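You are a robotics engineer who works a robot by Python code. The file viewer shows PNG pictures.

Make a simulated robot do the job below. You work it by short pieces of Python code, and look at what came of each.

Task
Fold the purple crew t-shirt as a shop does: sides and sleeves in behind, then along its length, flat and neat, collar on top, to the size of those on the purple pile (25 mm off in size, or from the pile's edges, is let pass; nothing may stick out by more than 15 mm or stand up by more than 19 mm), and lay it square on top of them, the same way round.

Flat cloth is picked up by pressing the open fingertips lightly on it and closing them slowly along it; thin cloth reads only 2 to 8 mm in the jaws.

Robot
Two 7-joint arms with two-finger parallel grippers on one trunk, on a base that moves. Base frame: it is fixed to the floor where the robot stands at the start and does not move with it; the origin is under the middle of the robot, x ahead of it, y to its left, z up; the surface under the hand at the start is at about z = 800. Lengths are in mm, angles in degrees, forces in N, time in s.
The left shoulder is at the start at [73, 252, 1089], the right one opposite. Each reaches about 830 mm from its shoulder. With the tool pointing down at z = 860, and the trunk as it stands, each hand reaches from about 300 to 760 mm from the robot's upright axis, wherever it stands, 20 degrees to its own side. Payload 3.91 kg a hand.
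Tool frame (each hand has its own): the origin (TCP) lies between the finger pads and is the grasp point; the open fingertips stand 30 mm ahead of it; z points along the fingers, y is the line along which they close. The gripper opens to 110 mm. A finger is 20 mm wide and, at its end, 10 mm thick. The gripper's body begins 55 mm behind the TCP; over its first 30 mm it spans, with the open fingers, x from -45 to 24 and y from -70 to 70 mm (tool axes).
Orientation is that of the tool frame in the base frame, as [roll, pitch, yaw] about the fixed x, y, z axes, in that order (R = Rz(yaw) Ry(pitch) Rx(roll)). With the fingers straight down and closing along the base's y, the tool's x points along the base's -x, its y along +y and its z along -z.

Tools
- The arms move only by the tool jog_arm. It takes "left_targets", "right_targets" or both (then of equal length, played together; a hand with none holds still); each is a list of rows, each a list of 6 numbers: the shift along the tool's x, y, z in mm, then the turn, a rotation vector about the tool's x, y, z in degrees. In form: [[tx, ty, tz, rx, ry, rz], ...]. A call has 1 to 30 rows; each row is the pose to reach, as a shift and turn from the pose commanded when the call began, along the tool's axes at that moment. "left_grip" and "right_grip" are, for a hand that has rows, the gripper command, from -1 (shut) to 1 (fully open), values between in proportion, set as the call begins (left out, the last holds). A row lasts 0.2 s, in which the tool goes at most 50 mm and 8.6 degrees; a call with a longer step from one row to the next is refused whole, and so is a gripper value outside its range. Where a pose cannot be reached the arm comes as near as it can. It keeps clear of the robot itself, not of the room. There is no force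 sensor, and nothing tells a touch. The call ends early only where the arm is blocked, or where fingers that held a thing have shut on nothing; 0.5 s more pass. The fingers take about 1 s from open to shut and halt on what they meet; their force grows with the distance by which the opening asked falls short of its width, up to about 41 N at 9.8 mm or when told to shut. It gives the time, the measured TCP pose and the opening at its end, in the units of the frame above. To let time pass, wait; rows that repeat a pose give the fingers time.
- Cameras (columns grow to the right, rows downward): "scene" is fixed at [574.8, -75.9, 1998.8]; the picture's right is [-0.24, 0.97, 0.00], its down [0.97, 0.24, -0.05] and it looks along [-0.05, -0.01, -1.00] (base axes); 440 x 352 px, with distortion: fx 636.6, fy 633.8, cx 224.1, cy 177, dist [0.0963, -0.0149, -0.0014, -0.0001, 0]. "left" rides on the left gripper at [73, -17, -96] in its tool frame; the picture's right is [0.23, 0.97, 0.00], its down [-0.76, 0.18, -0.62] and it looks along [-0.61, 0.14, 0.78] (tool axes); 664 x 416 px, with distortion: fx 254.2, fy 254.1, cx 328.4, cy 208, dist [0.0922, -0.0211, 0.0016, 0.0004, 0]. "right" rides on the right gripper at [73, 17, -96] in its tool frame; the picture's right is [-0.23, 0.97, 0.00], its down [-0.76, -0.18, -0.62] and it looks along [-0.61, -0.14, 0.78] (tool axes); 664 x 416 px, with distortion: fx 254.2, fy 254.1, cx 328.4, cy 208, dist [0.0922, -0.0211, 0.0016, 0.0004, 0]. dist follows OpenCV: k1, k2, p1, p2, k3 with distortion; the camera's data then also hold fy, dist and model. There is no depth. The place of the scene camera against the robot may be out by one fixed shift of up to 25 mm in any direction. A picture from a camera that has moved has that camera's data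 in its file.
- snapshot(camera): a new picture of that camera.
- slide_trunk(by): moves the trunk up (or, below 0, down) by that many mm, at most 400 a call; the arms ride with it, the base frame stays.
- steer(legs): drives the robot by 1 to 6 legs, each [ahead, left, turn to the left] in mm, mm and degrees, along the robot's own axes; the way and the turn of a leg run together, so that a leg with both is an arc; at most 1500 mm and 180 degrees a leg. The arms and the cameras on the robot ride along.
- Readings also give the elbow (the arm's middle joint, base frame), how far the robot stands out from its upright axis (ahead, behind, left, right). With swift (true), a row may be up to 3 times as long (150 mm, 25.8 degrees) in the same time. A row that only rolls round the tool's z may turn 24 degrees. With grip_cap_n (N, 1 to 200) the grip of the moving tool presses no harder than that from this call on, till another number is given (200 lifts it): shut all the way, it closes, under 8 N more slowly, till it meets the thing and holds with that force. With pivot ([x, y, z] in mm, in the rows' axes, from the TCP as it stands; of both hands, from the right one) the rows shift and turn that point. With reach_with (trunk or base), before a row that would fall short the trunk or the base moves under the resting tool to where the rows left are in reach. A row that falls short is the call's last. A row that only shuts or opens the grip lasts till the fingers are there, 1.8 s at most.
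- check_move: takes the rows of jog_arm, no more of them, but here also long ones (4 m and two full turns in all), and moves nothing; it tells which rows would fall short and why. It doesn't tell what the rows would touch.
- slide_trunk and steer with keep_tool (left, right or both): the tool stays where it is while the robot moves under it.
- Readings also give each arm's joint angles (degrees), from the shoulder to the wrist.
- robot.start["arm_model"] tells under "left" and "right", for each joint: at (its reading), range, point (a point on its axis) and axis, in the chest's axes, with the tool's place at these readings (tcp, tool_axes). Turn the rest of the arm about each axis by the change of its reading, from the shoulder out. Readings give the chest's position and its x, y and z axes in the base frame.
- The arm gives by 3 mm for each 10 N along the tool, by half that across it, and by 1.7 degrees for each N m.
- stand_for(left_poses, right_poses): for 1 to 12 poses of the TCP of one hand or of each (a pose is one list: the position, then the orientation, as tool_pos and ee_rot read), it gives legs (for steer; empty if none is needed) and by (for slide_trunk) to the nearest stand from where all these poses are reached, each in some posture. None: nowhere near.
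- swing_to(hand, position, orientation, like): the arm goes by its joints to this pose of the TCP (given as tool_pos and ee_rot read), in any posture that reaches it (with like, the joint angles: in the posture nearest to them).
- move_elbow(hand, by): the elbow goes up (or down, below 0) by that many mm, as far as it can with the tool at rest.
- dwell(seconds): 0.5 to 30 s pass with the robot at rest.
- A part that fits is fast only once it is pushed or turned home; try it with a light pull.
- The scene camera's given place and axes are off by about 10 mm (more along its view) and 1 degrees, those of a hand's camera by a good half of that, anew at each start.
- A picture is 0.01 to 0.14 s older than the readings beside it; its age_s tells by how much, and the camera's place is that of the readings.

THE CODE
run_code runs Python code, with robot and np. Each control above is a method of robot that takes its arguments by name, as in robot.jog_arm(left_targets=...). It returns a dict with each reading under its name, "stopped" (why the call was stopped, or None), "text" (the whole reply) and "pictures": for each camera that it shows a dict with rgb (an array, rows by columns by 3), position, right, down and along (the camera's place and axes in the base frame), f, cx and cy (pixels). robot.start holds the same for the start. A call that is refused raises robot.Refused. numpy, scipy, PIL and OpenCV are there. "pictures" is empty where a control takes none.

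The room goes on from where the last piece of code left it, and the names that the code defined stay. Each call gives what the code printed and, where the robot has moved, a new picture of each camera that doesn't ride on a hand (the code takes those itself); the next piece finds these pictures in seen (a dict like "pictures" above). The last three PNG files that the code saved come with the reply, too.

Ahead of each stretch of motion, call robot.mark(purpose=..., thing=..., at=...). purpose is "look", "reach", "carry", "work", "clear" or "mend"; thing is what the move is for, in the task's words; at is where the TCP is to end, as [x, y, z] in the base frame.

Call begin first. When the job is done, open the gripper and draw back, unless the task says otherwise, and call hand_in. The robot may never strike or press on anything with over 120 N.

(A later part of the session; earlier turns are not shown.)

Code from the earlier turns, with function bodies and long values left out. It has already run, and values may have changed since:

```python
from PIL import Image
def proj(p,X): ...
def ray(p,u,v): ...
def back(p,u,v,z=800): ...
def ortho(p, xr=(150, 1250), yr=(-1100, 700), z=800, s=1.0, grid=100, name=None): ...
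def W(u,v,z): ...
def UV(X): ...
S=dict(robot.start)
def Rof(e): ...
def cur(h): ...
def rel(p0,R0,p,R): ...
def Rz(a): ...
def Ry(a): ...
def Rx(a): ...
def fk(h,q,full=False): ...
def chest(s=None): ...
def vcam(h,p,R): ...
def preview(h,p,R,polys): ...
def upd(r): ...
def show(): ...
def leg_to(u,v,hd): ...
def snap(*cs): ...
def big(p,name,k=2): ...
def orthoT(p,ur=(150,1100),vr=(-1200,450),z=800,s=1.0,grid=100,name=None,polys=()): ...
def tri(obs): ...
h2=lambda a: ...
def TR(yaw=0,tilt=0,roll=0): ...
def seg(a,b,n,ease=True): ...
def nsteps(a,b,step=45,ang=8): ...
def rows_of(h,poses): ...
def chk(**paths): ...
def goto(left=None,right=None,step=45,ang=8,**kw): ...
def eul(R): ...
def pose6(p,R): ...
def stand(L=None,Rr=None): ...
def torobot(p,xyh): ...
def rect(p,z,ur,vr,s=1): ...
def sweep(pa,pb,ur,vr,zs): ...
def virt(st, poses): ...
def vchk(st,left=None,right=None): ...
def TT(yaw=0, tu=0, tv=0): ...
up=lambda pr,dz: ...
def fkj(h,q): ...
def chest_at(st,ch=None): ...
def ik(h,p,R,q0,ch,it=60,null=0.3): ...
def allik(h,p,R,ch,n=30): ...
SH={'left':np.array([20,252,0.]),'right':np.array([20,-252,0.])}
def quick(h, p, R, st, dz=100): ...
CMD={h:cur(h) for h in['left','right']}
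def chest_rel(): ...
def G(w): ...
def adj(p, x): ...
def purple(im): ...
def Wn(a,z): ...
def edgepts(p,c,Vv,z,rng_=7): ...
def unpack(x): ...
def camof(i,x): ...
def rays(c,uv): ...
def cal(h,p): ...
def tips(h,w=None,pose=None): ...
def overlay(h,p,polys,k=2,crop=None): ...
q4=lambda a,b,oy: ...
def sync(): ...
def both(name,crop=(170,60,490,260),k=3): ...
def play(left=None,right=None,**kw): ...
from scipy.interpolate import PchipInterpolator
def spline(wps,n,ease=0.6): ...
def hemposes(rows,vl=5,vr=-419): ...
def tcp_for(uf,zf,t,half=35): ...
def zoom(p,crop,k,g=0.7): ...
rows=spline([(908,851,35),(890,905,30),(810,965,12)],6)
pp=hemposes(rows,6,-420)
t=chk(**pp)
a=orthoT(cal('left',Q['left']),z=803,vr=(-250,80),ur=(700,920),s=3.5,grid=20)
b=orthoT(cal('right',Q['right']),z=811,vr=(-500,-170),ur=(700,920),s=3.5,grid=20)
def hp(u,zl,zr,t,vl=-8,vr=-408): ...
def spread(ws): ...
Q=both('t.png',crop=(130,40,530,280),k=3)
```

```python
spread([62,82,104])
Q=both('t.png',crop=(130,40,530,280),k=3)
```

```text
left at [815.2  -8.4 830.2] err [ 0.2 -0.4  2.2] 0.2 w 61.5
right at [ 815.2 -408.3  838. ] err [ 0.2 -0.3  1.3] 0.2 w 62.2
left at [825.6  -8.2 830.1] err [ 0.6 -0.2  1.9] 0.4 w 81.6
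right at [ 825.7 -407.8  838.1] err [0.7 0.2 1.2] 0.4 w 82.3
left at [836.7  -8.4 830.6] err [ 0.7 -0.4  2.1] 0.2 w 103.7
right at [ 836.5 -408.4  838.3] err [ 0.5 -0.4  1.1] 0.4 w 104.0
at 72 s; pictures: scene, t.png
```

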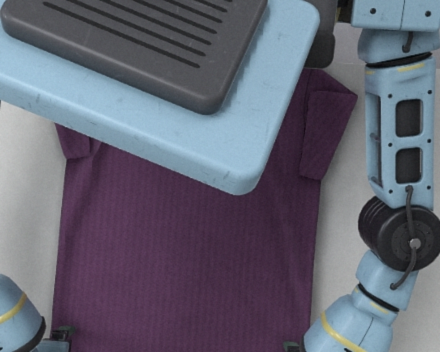

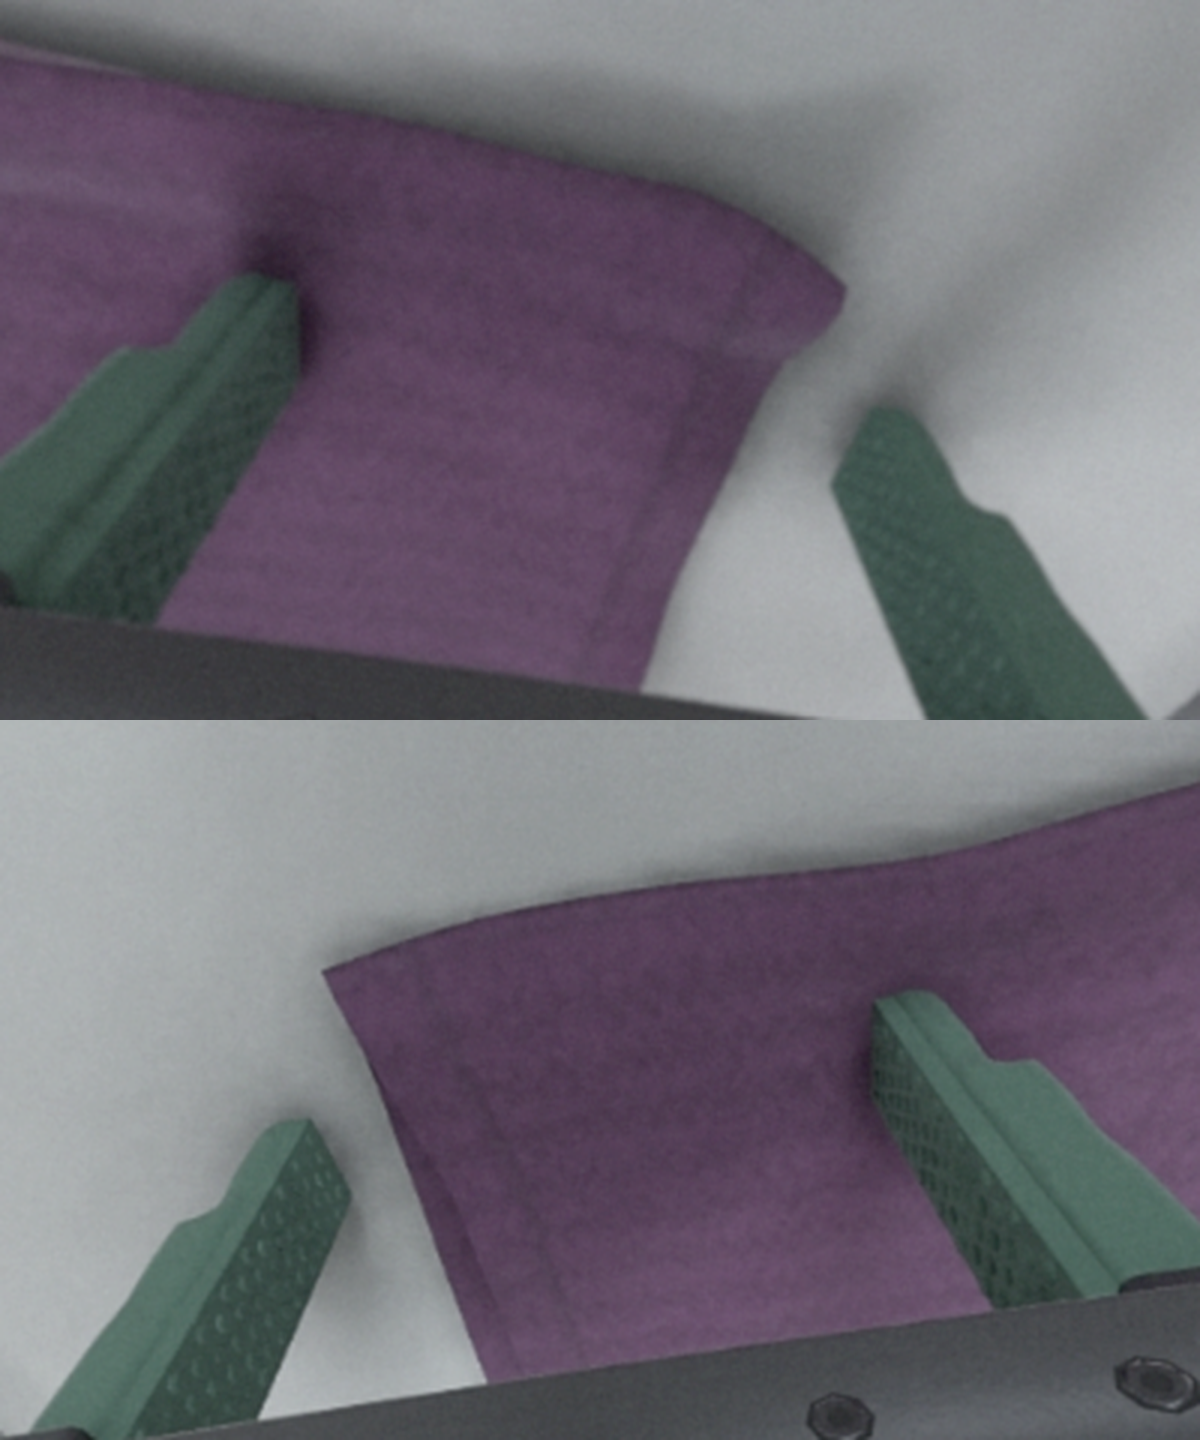

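```python
robot.mark(purpose='clear',thing='hem of the t-shirt',at=list(W(800,-8,985)))
rows=spline([(836,828.5,1.5),(832,870,2),(800,985,5)],6)
r=play(**hemposes(rows,-8,-408))
Q=both('t.png',crop=(0,0,664,280),k=2); P7=Q
a=orthoT(cal('left',Q['left']),z=801,vr=(-300,80),ur=(680,920),s=3,grid=20); b=orthoT(cal('right',Q['right']),z=809,vr=(-500,-120),ur=(680,920),s=3,grid=20)
Image.fromarray((255*(np.vstack([a,b])/255.)**0.7).astype(np.uint8)).save('o.png')
```

```text
left at [800.9  -8.1 985.3] err [ 0.9 -0.1  0.3] 0.1 w 103.7
right at [ 801.3 -408.5  992.3] err [ 1.3 -0.5 -0.7] 0.2 w 104.0
at 74 s; pictures: scene, t.png, o.png
```

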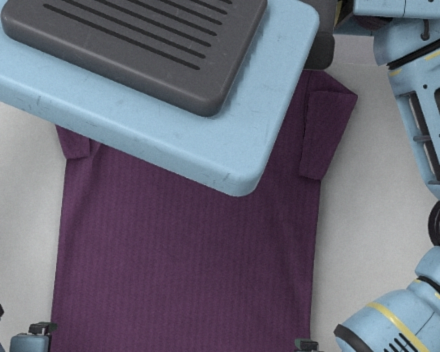

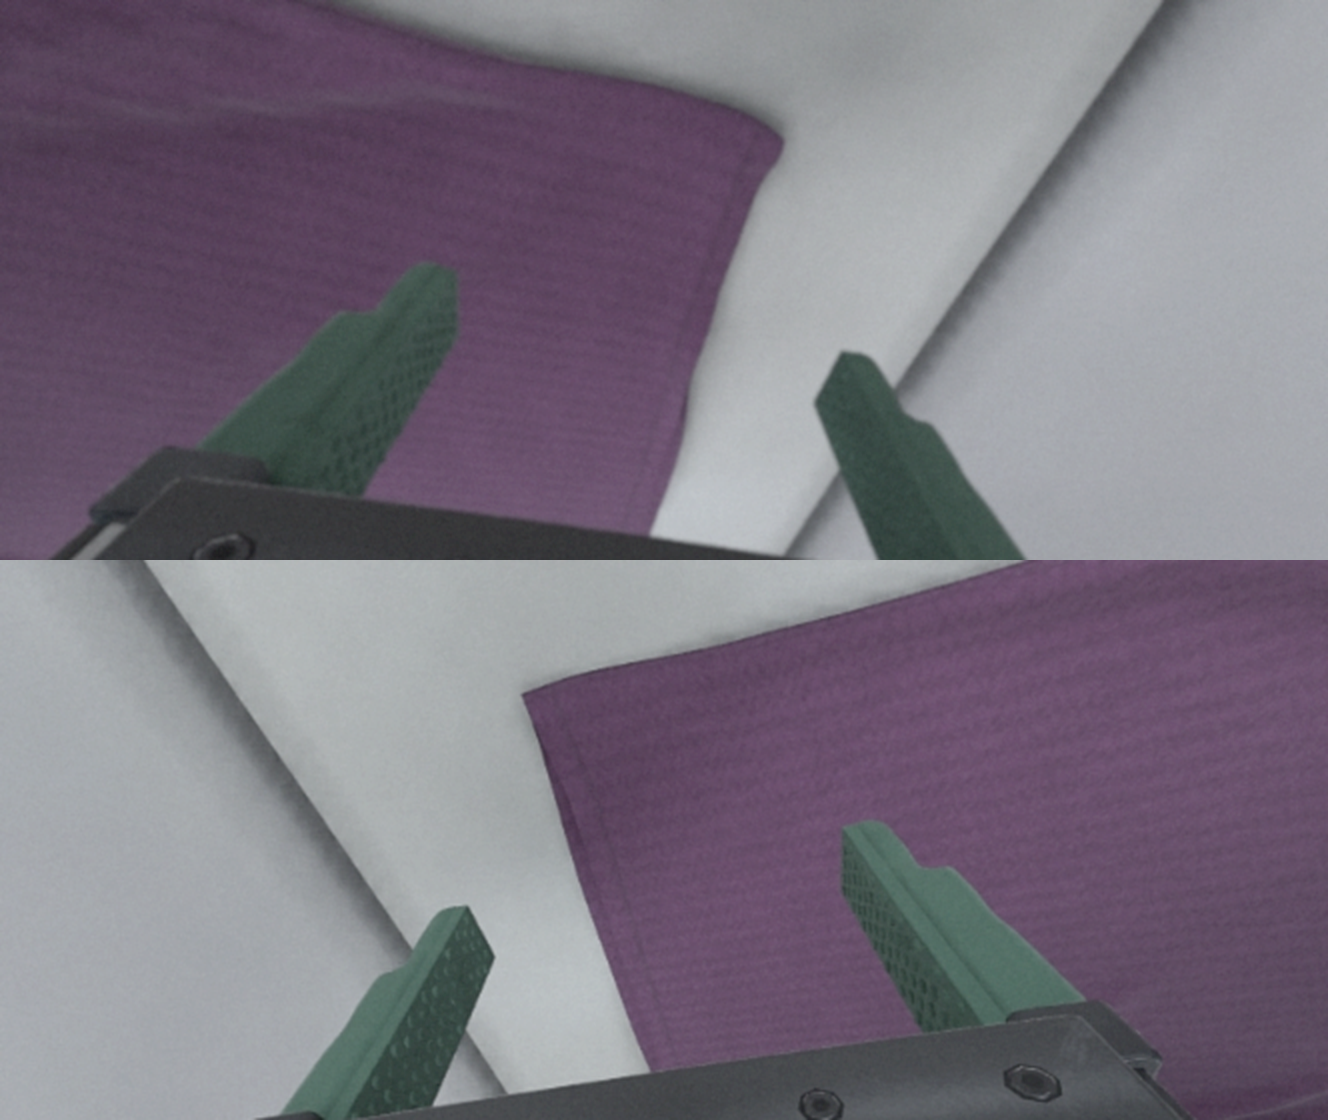

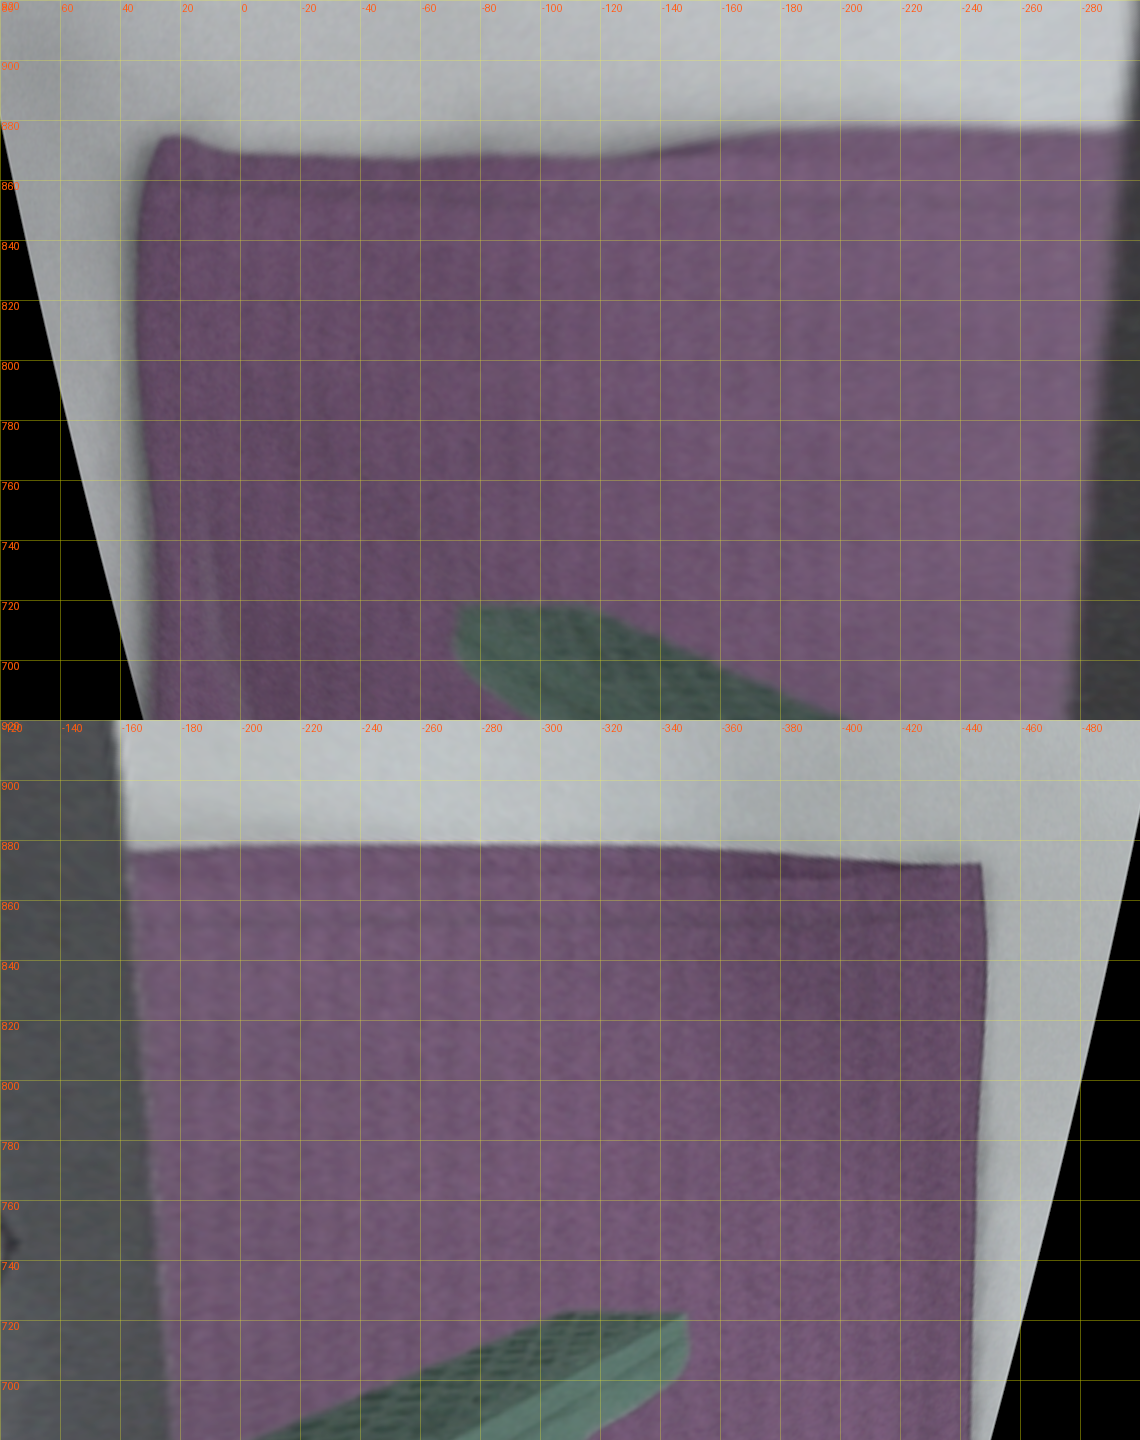

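```python
CH1=chest_rel(); print(CH1)
def quick(h,p,R,st):
    c,C=chest_at(st,CH1); w=np.asarray(p)-190*R.apply([0,0,1])
    return np.linalg.norm(w-(c+C@SH[h])),Rz(-(9.7+st[2])).apply(w-W(st[0],st[1],0))
res_=set()
for uf in range(880,1080,25):
    for vv in [-212,-170,-100]:
        for un in[None,330,400]:
            s=stand([(W(un,vv,828),TT(0))] if un else None,[(W(uf,vv,828),TT(0,0))])
            if s: res_.add((round(s[1]),s[2],float(s[0][0])))
print(sorted(res_))
for H,ub in[(30,195),(40,180),(45,160),(60,110)]:
  for s,(f0,f1,n0,n1),vbs in[(1,(20,-150,62,-187),[-500,-560,-620,-680]),(-1,(-432,-262,-480,-237),[-740,-800,-860,-920])]:
    print('H',H,'ub',ub,'flap',s)
    for vb in vbs:
        o=[]
        for vf,vn in[(f0,n0),(f1,n1)]:
            df,_=quick('right',W(843,vf,838),TT(0,30,0),(ub,vb,H)); dn,wn_=quick('left',W(325,vn,830),TT(0,0,0),(ub,vb,H))
            o.append((round(df),round(dn),wn_[:2].round().tolist()))
        print('   ',vb,o)
```

```text
(array([  28.88972229,    2.67281607, 1201.8       ]), array([[ 0.93825152,  0.00012557,  0.34603636],
       [-0.00011444,  0.99996862, -0.00009514],
       [-0.346     ,  0.0001    ,  0.9382    ]]))
[(30, 0.0, 194.0), (30, 0.0, 195.0), (60, 0.0, 120.0), (60, 0.0, 121.0)]
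H 30 ub 195 flap 1
    -500 [(833, 422, [394.0, 422.0]), (693, 286, [269.0, 206.0])]
    -560 [(885, 469, [424.0, 474.0]), (741, 306, [299.0, 258.0])]
    -620 [(938, 518, [454.0, 526.0]), (791, 336, [329.0, 310.0])]
    -680 [(991, 570, [484.0, 578.0]), (842, 373, [359.0, 362.0])]
H 30 ub 195 flap -1
    -740 [(661, 278, [243.0, 160.0]), (797, 380, [364.0, 371.0])]
    -800 [(707, 288, [273.0, 212.0]), (848, 423, [394.0, 423.0])]
    -860 [(756, 309, [303.0, 264.0]), (901, 470, [424.0, 475.0])]
    -920 [(806, 340, [333.0, 316.0]), (954, 519, [454.0, 526.0])]
H 40 ub 180 flap 1
    -500 [(799, 467, [472.0, 337.0]), (660, 335, [312.0, 147.0])]
    -560 [(850, 512, [511.0, 383.0]), (707, 355, [351.0, 193.0])]
    -620 [(903, 559, [549.0, 429.0]), (756, 384, [389.0, 238.0])]
    -680 [(957, 609, [588.0, 475.0]), (807, 420, [428.0, 284.0])]
H 40 ub 180 flap -1
    -740 [(628, 325, [278.0, 106.0]), (763, 426, [434.0, 292.0])]
    -800 [(674, 337, [317.0, 152.0]), (814, 467, [473.0, 338.0])]
    -860 [(722, 358, [355.0, 198.0]), (866, 512, [512.0, 384.0])]
    -920 [(771, 388, [394.0, 244.0]), (919, 560, [550.0, 430.0])]
H 45 ub 160 flap 1
    -500 [(787, 499, [514.0, 281.0]), (650, 371, [338.0, 105.0])]
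    -560 [(838, 542, [556.0, 323.0]), (697, 391, [380.0, 147.0])]
    -620 [(890, 589, [599.0, 366.0]), (745, 419, [423.0, 190.0])]
    -680 [(943, 638, [641.0, 408.0]), (795, 453, [465.0, 232.0])]
H 45 ub 160 flap -1
    -740 [(619, 360, [301.0, 67.0]), (752, 460, [472.0, 239.0])]
    -800 [(664, 373, [343.0, 110.0]), (802, 499, [515.0, 281.0])]
    -860 [(711, 394, [385.0, 152.0]), (853, 543, [557.0, 324.0])]
    -920 [(760, 423, [428.0, 194.0]), (906, 590, [600.0, 366.0])]
H 60 ub 110 flap 1
    -500 [(748, 596, [594.0, 95.0]), (619, 470, [379.0, -30.0])]
    -560 [(797, 637, [646.0, 125.0]), (663, 492, [431.0, 0.0])]
    -620 [(848, 681, [698.0, 155.0]), (708, 520, [482.0, 30.0])]
    -680 [(900, 727, [750.0, 185.0]), (756, 553, [534.0, 60.0])]
H 60 ub 110 flap -1
    -740 [(591, 457, [333.0, -56.0]), (715, 558, [543.0, 65.0])]
    -800 [(632, 472, [385.0, -26.0]), (763, 596, [595.0, 95.0])]
    -860 [(676, 495, [437.0, 4.0]), (812, 638, [647.0, 125.0])]
    -920 [(723, 523, [489.0, 34.0]), (863, 682, [699.0, 155.0])]
at 74 s; pictures: scene
```

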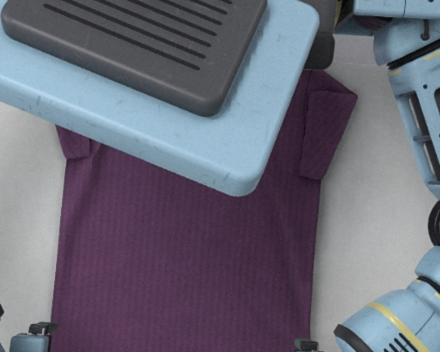

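```python
def short(t):
    import re
    if t.startswith('every'): return 'ok'
    return ' | '.join(re.sub(r'; (another|no clear|the last|with reach|it does).*','',l).replace(' hand would fall short','').replace(' (1 is at the shoulder)','') for l in t.split('\n'))
def vchk(st,left=None,right=None):
    kw={}
    if left: kw['left']=virt(st,left)
    if right: kw['right']=virt(st,right)
    return short(chk(**kw))
for H,ub in[(40,175),(50,150),(60,120)]:
    for tn in[0,-20]:
        for d in[100,140,180,220]:
            vb=-187-d
            L=[(W(380,vb+380,930),TT(0,0)),(W(325,vb+380,832),TT(0,tn)),(W(325,vb+d+80,880),TT(0,tn)),(W(325,vb+d,838),TT(0,tn)),(W(325,vb+d,900),TT(0,tn))]
            print(H,ub,tn,d,vchk((ub,vb,H),left=L))
    for tf in[30,40]:
        print(H,ub,'far',tf,[(d,round(quick('right',W(843,d,838),TT(0,tf,0),(ub,0,H))[0])) for d in[280,320,360,400]])
```

```text
40 175 0 100 ok
40 175 0 140 ok
40 175 0 180 ok
40 175 0 220 ok
40 175 -20 100 ok
40 175 -20 140 ok
40 175 -20 180 ok
40 175 -20 220 ok
40 175 far 30 [(280, 610), (320, 640), (360, 670), (400, 702)]
40 175 far 40 [(280, 600), (320, 630), (360, 661), (400, 693)]
50 150 0 100 ok
50 150 0 140 ok
50 150 0 180 ok
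50 150 0 220 ok
50 150 -20 100 ok
50 150 -20 140 ok
50 150 -20 180 ok
50 150 -20 220 ok
50 150 far 30 [(280, 585), (320, 613), (360, 642), (400, 673)]
50 150 far 40 [(280, 574), (320, 603), (360, 633), (400, 664)]
60 120 0 100 ok
60 120 0 140 ok
60 120 0 180 ok
60 120 0 220 ok
60 120 -20 100 left: row 4, 5 (row 4: the arm would meet the robot's body; short by 23.0 mm and 0.0 degrees
60 120 -20 140 ok
60 120 -20 180 ok
60 120 -20 220 ok
60 120 far 30 [(280, 566), (320, 592), (360, 620), (400, 649)]
60 120 far 40 [(280, 554), (320, 581), (360, 610), (400, 639)]
at 74 s; pictures: scene
```

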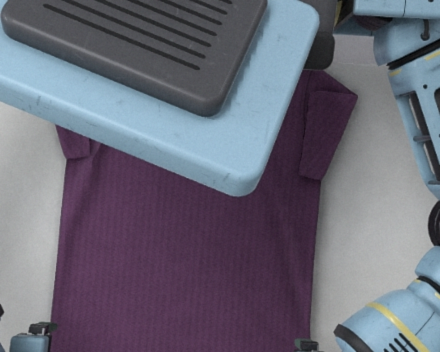

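```python
robot.mark(purpose='reach',thing='left side and sleeve of the t-shirt',at=list(W(325,62,830)))
lg=leg_to(110,-332,9.7+58); print(lg)
r=upd(robot.steer(legs=[lg])); sync(); show()
Q=snap('left','right','scene'); P8=Q
orthoT(cal('scene',Q['scene']),z=803,vr=(-620,200),ur=(150,900),s=1.6,grid=50,name='o.png')
```

```text
[-137.0981535335503, -63.358171477869845, 57.800000000000004]
t 77.1 base [165.5, -308.8, 67.6] uv [ 111. -332.] chest [175.2, -279.8, 1201.8] [0.358, 0.8673, -0.346] out [670.0, 280.0, 470.0, 460.0]
left uvz [261.6 291.1 984.7] [175.2, 0.0, 157.4] w 103.7 q [102.2, 30.0, -80.1, 74.7, 78.5, -90.3, -46.5]
right uvz [599.7  77.7 992.5] [-175.2, -0.2, -22.6] w 104.0 q [107.5, 30.0, -87.6, 75.0, 83.9, -87.0, -44.9]
at 77 s; pictures: scene, o.png
```

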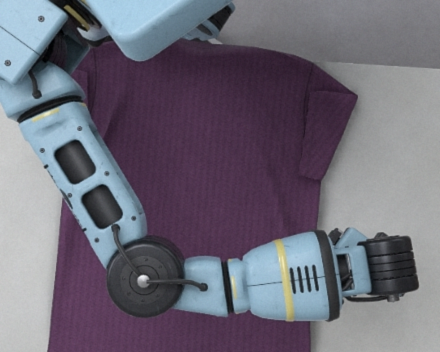

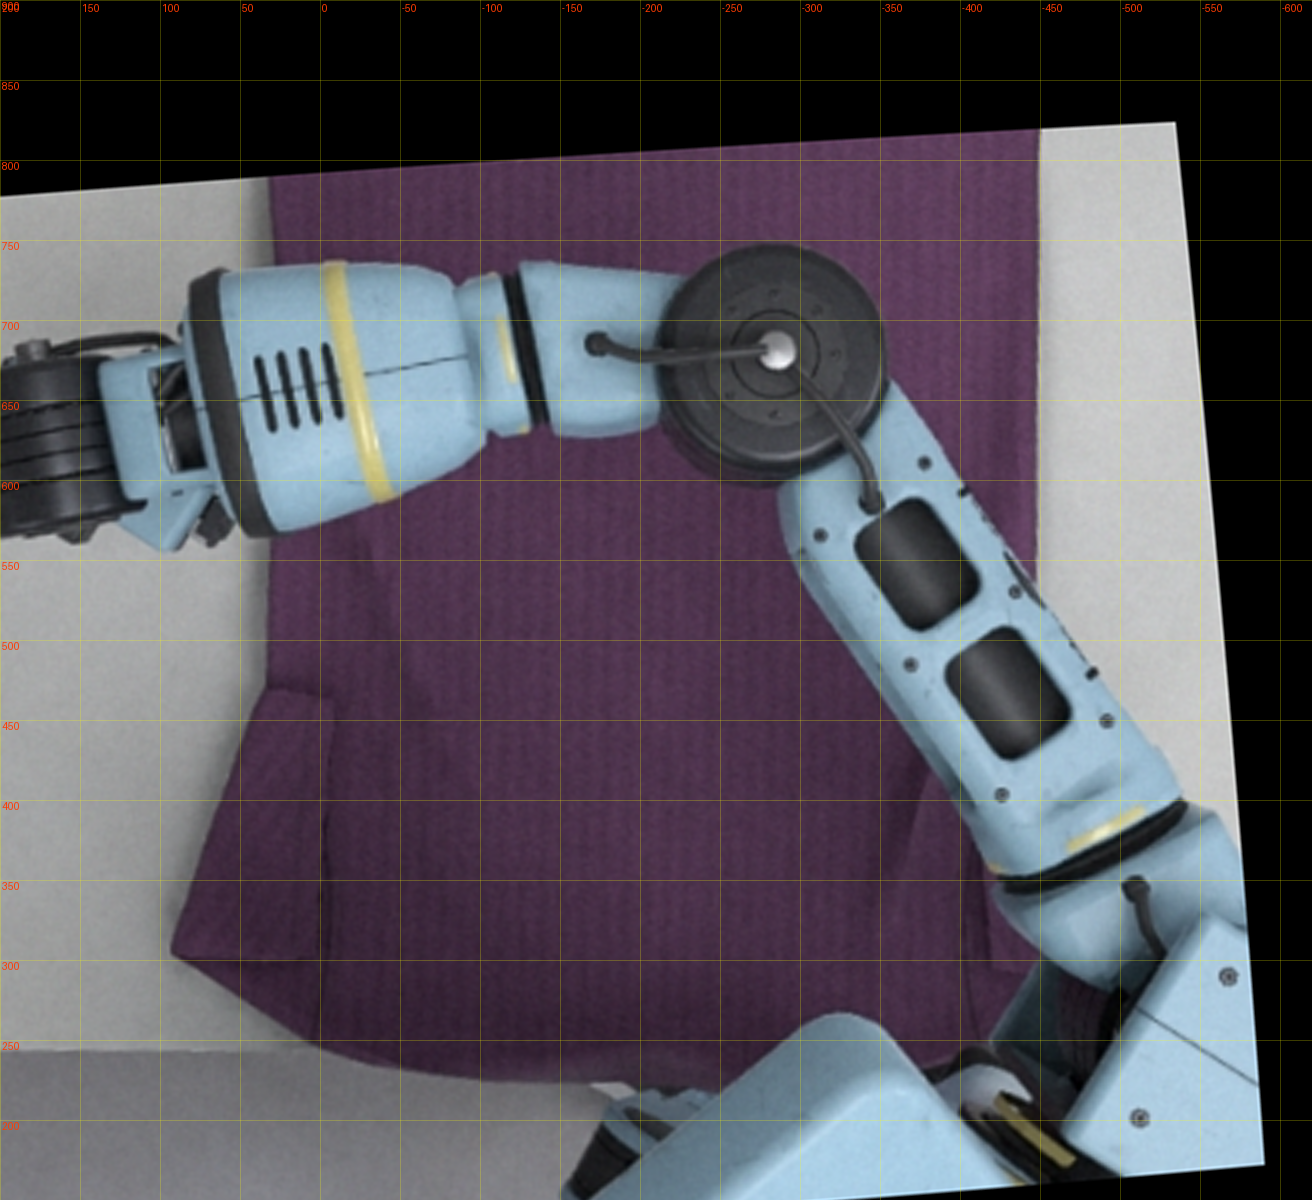

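```python
def pz(u,v,z,yaw=0,tu=0,tv=0): return (W(u,v,z),TT(yaw,tu,tv))
Lp=[pz(326,70,880),pz(326,70,830),pz(326,55,830),pz(326,-70,930),pz(326,-190,840),pz(326,-215,840),pz(326,-215,950)]
Rp=[pz(840,19,890,180,30),pz(840,19,836,180,30),pz(840,5,836,180,30),pz(840,-70,895,180,30),pz(840,-140,845,180,30),pz(840,-165,845,180,30),pz(840,-165,950,180,30)]
t=short(chk(left=Lp,right=Rp)); print(t)
if t=='ok':
    robot.mark(purpose='reach',thing='left side and sleeve of the t-shirt',at=list(Lp[1][0]))
    r=goto(left=pz(326,70,872),right=pz(840,19,880,180,30),left_grip=G(36),right_grip=G(34))
    Q=both('t.png',crop=(0,0,664,280),k=2)
    a=orthoT(cal('left',Q['left']),z=804,vr=(-40,140),ur=(240,420),s=3.5,grid=20); b=orthoT(cal('right',Q['right']),z=811,vr=(-70,110),ur=(740,920),s=3.5,grid=20)
    Image.fromarray((255*(np.hstack([a,b])/255.)**0.7).astype(np.uint8)).save('o.png')
```

```text
ok
left at [325.5  70.5 872.6] err [-0.5  0.5  0.6] 0.1 w 36.0
right at [839.1  19.1 881.1] err [-0.9  0.1  1.1] 0.2 w 33.7
at 79 s; pictures: scene, t.png, o.png
```

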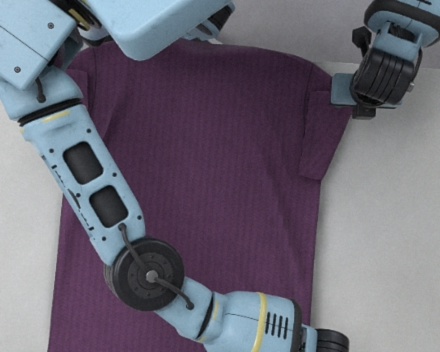

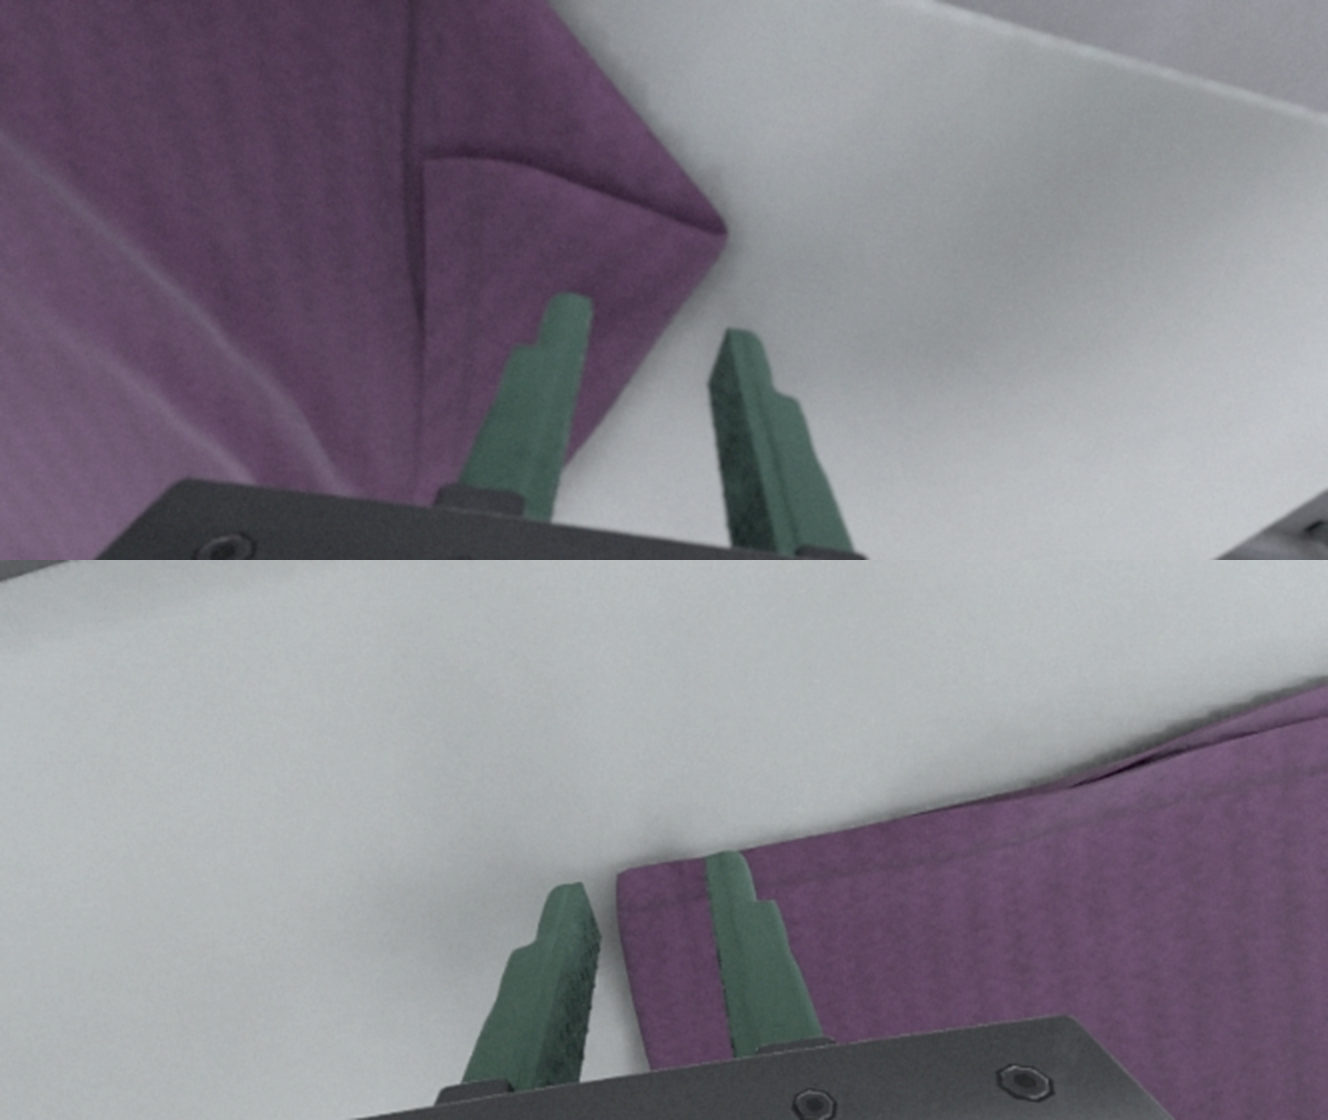

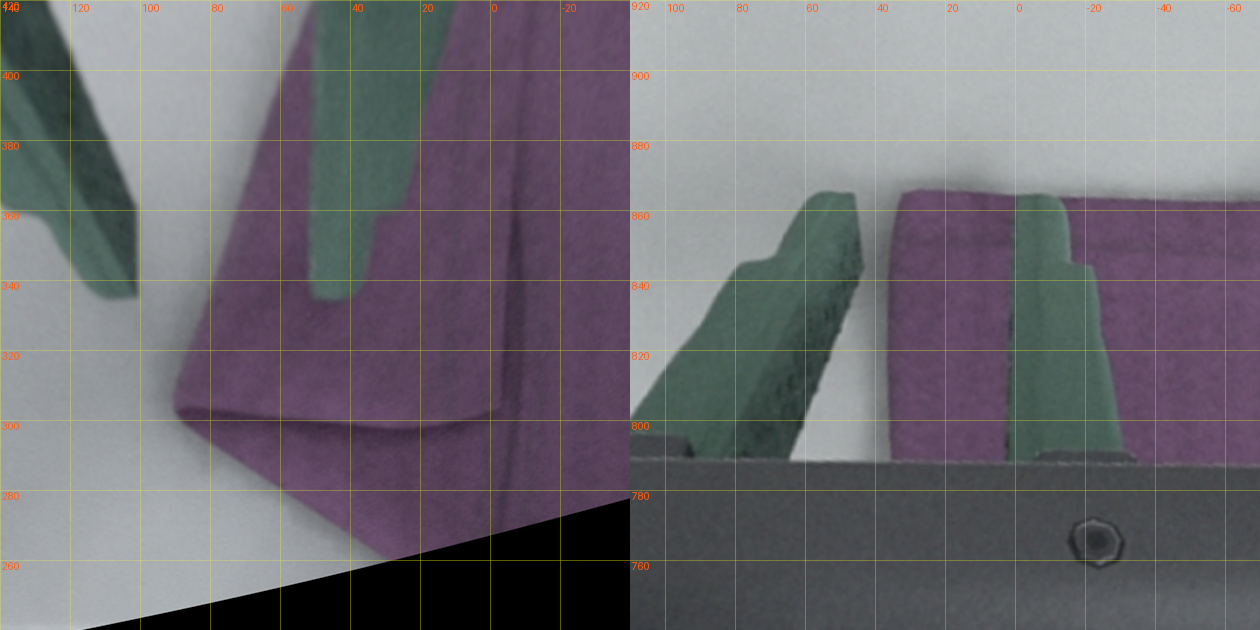

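```python
r=goto(left=pz(326,67,830),right=pz(835,18,837,180,30),step=18)
Q=both('t.png',crop=(170,60,490,260),k=3)
```

```text
left at [325.6  67.2 831.5] err [-0.4  0.2  1.5] 0.2 w 36.0
right at [835.5  18.  837.8] err [ 0.5 -0.   0.8] 0.4 w 33.7
at 81 s; pictures: scene, t.png
```

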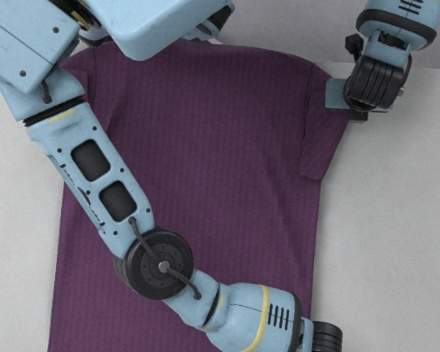

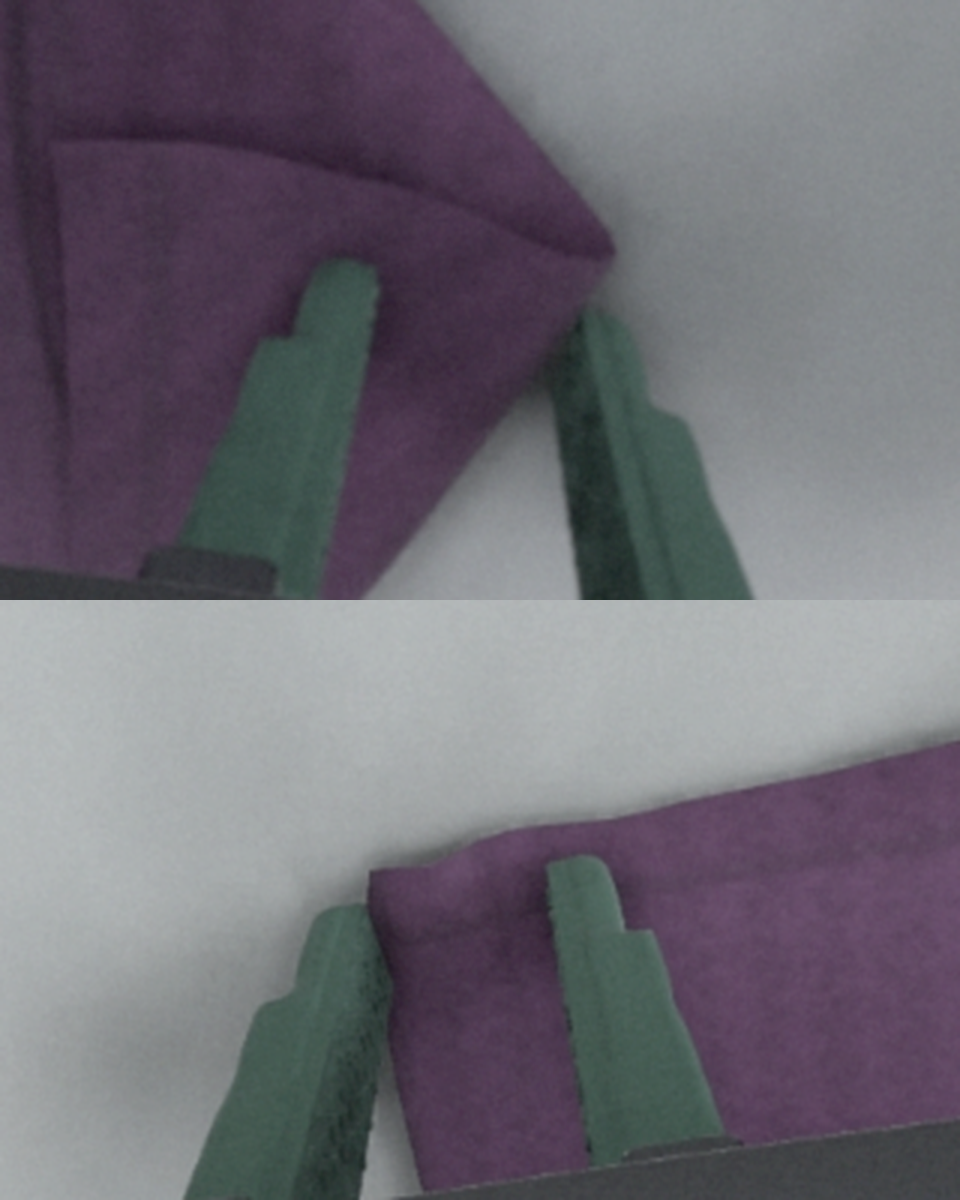

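```python
def zerr(h): return S[h+'_tool_pos'][2]-CMD[h][0][2]
zl,zr=828,833.5
r=play(left=[pz(326,67,zl)],right=[pz(835,18,zr,180,30)])
if zerr('left')>2.3 and zerr('right')>2.3:
    robot.mark(purpose='work',thing='pinch the left side of the t-shirt',at=list(W(326,51,zl)))
    for f in[0.33,0.66,1]:
        wl,wr=36*(1-f),34*(1-f)
        r=play(left=[pz(326,67-(36-max(wl,6))/2,zl)],right=[pz(835,18-(34-max(wr,3))/2,zr,180,30)],left_grip=G(wl),right_grip=G(wr))
Q=both('t.png',crop=(170,60,490,260),k=3)
```

```text
left at [325.8  67.3 830.6] err [-0.2  0.3  2.6] 0.4 w 36.0
right at [834.9  18.5 836.2] err [-0.1  0.5  2.7] 0.3 w 33.7
left at [325.7  60.1 830.8] err [-0.3 -1.   2.8] 0.2 w 23.1
right at [834.2  13.2 836.3] err [-0.8  0.9  2.8] 0.3 w 20.7
left at [326.2  55.1 831.1] err [0.2 0.  3.1] 0.3 w 10.9
right at [833.3   8.9 836.2] err [-1.7  2.1  2.7] 0.5 w 10.9
left at [325.7  52.9 831. ] err [-0.3  0.9  3. ] 0.4 w 4.1
right at [834.    4.2 836.5] err [-1.   1.7  3. ] 0.4 w 2.4
at 83 s; pictures: scene, t.png
```

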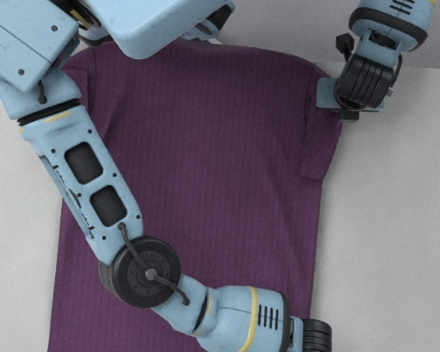

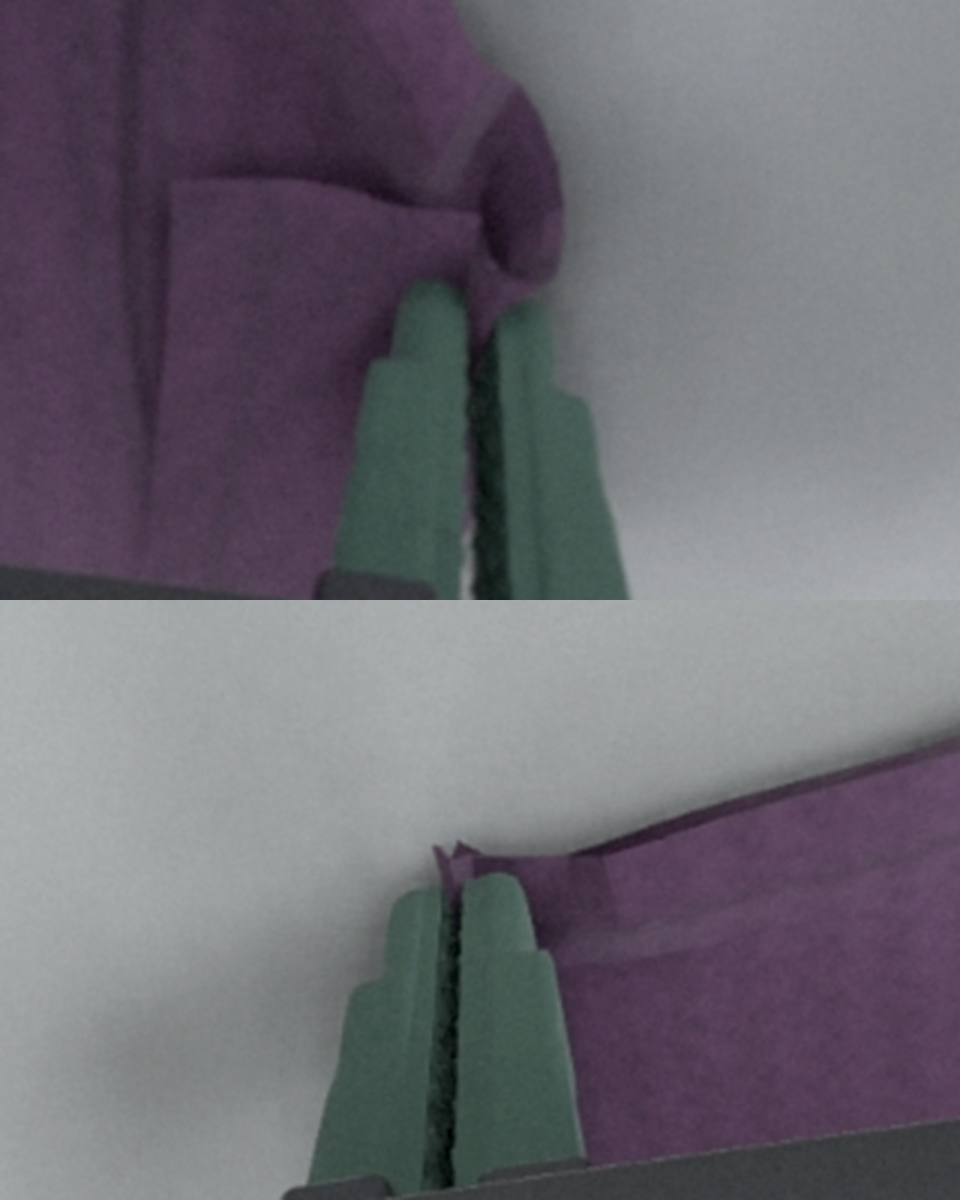

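```python
FP=PchipInterpolator([0,0.05,0.15,0.3,0.5,0.75,0.9,1],[0,0.17,0.42,0.66,0.76,0.47,0.2,0])
def foldpath(ss,near,far,zl0,zr0,zl1,zr1,un=326,uf=835):
    L=[];R=[]
    for s in ss:
        rn=abs(near[1]-near[0])/2; rf=abs(far[1]-far[0])/2
        L.append(pz(un,near[0]+(near[1]-near[0])*s,zl0+(zl1-zl0)*min(1,s*4)+rn*float(FP(s))))
        R.append(pz(uf,far[0]+(far[1]-far[0])*s,zr0+(zr1-zr0)*min(1,s*4)+rf*float(FP(s)),180,30))
    return dict(left=L,right=R)
FL=dict(near=(52,-190),far=(2.5,-141),zl0=829,zr0=835,zl1=840,zr1=845)
pp=foldpath([0.02,0.06,0.12,0.2,0.29,0.38,0.46,0.52],**FL); t=short(chk(**pp)); print(t)
robot.mark(purpose='work',thing='fold the left side and sleeve in',at=list(W(326,-190,840)))
if t=='ok': r=play(**pp)
Q=both('t.png',crop=(0,0,664,280),k=2); big(snap('scene')['scene'],'s.png',3)
```

```text
ok
left at [325.4 -74.  932.4] err [-0.6 -0.1  0.8] 0.2 w 4.1
right at [834.6 -71.8 899.8] err [-0.4  0.4  0.5] 0.4 w 2.4
at 86 s; pictures: scene, t.png, s.png
```

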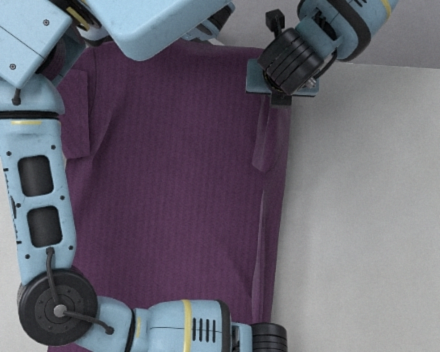

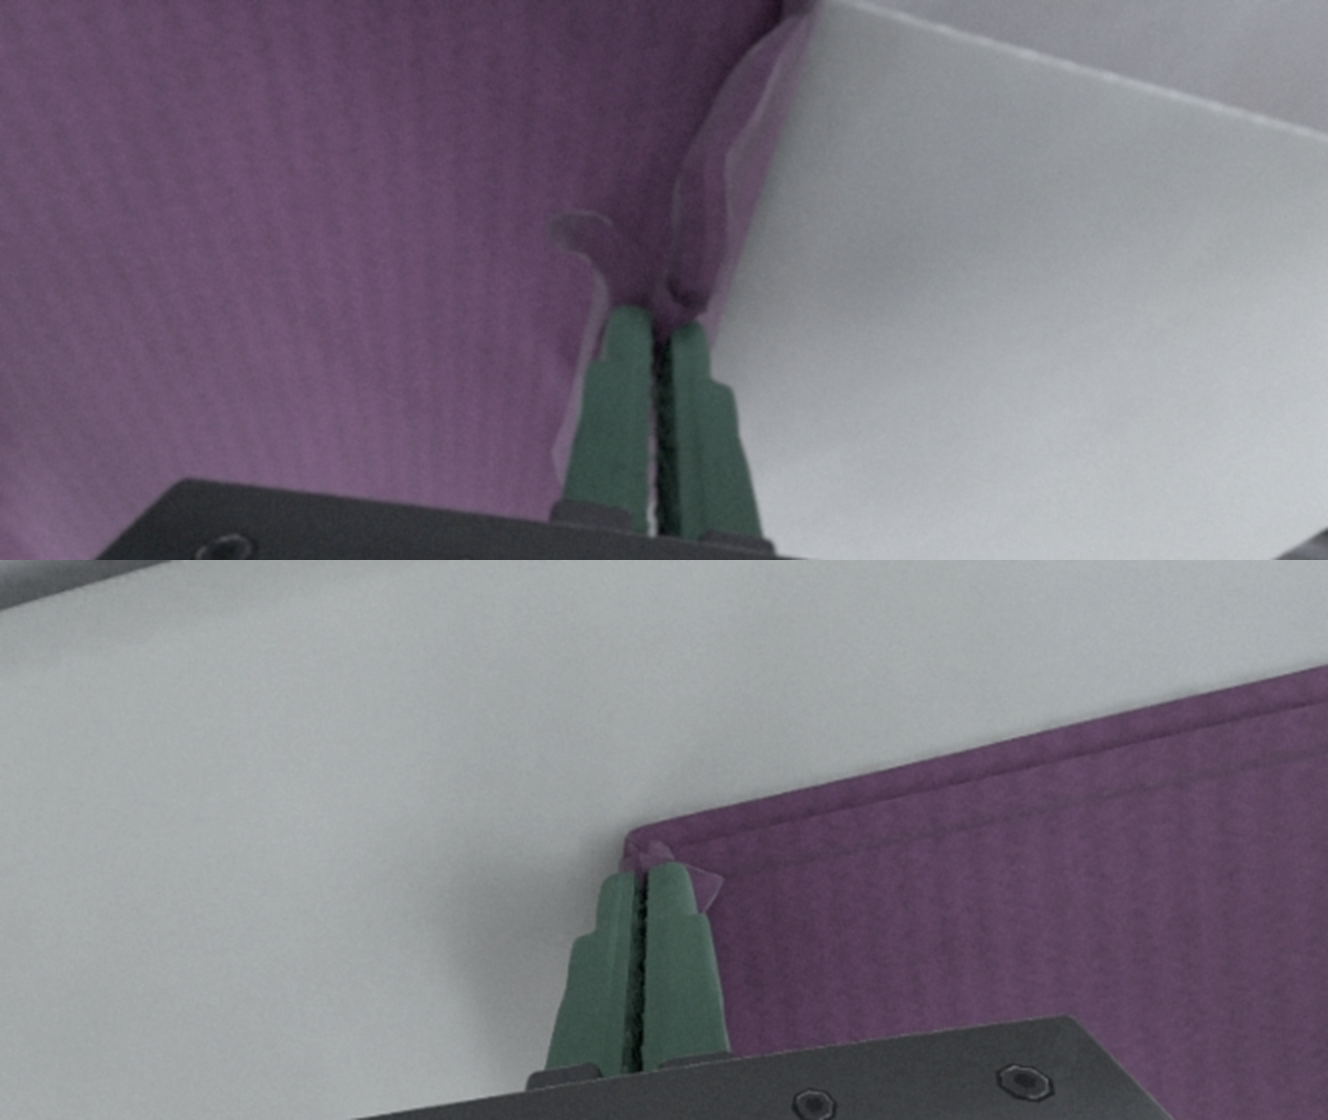

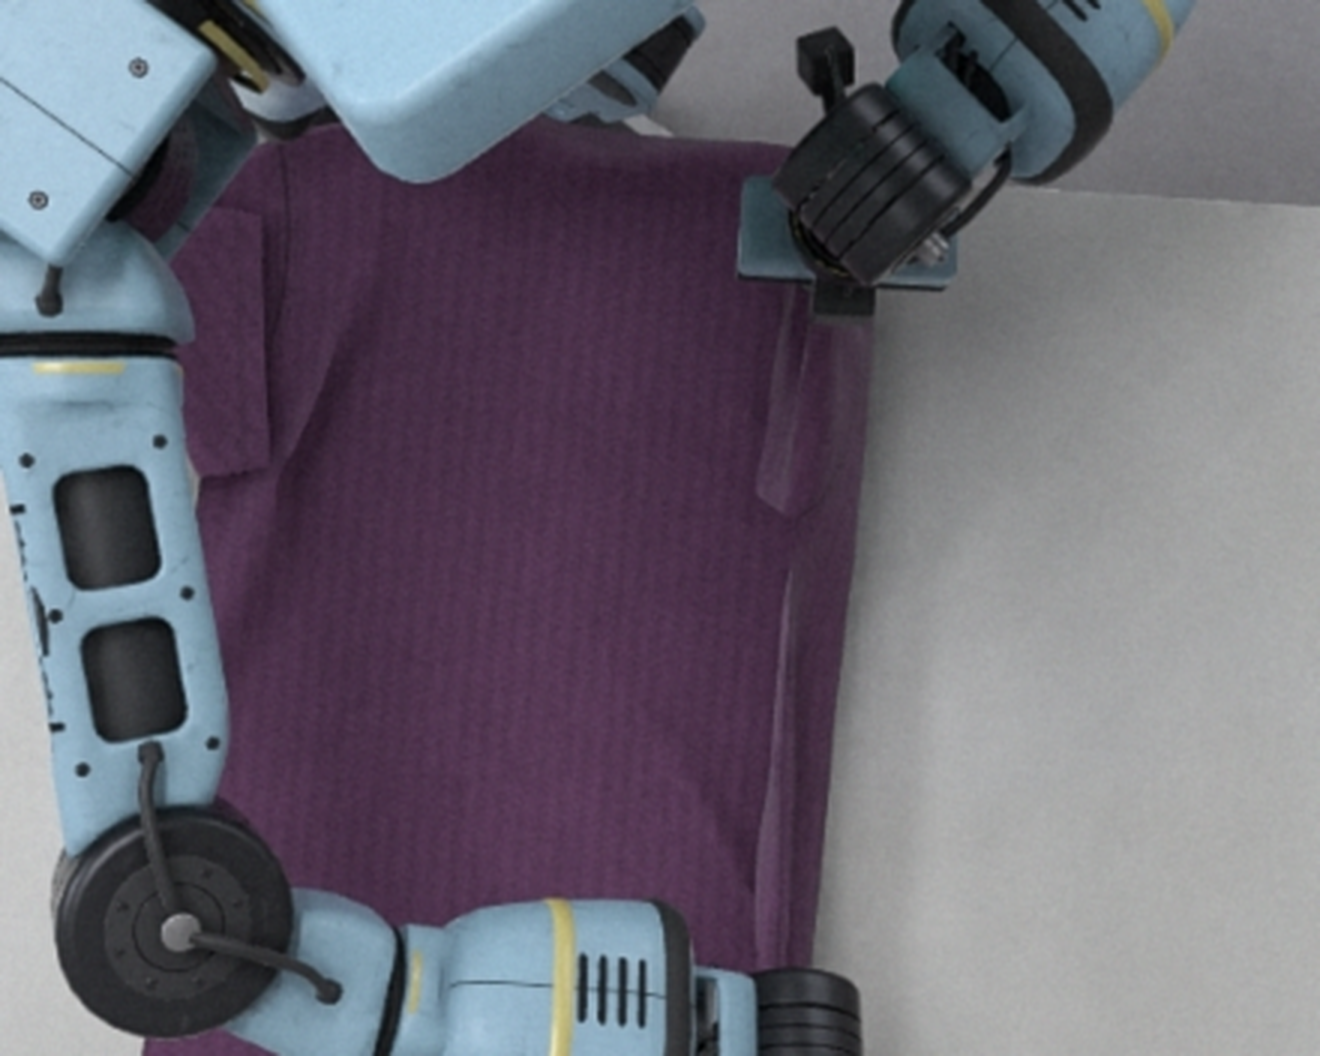

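```python
pp=foldpath([0.57,0.64,0.72,0.8,0.87,0.92,0.95],**FL); t=short(chk(**pp)); print(t)
if t=='ok': r=play(**pp)
Q=both('t.png',crop=(0,0,664,280),k=2); Q['scene']=snap('scene')['scene']
def gam(I,g=0.7): return Image.fromarray((255*(np.array(I)/255.)**g).astype(np.uint8))
def sc(name='o.png',z=804,vr=(-560,120),ur=(170,850),s=1.8,polys=()):
    p=snap('scene')['scene']; gam(orthoT(cal('scene',p),z=z,vr=vr,ur=ur,s=s,grid=50,polys=polys)).save(name); return p
sc(polys=[[(170,-71),(850,-71)]]);
```

```text
ok
left at [ 326.  -177.8  853.2] err [0.  0.1 0.8] 0.2 w 4.1
right at [ 834.8 -133.   852.8] err [-0.2  0.9  0.5] 0.4 w 2.4
at 88 s; pictures: scene, t.png, o.png
```

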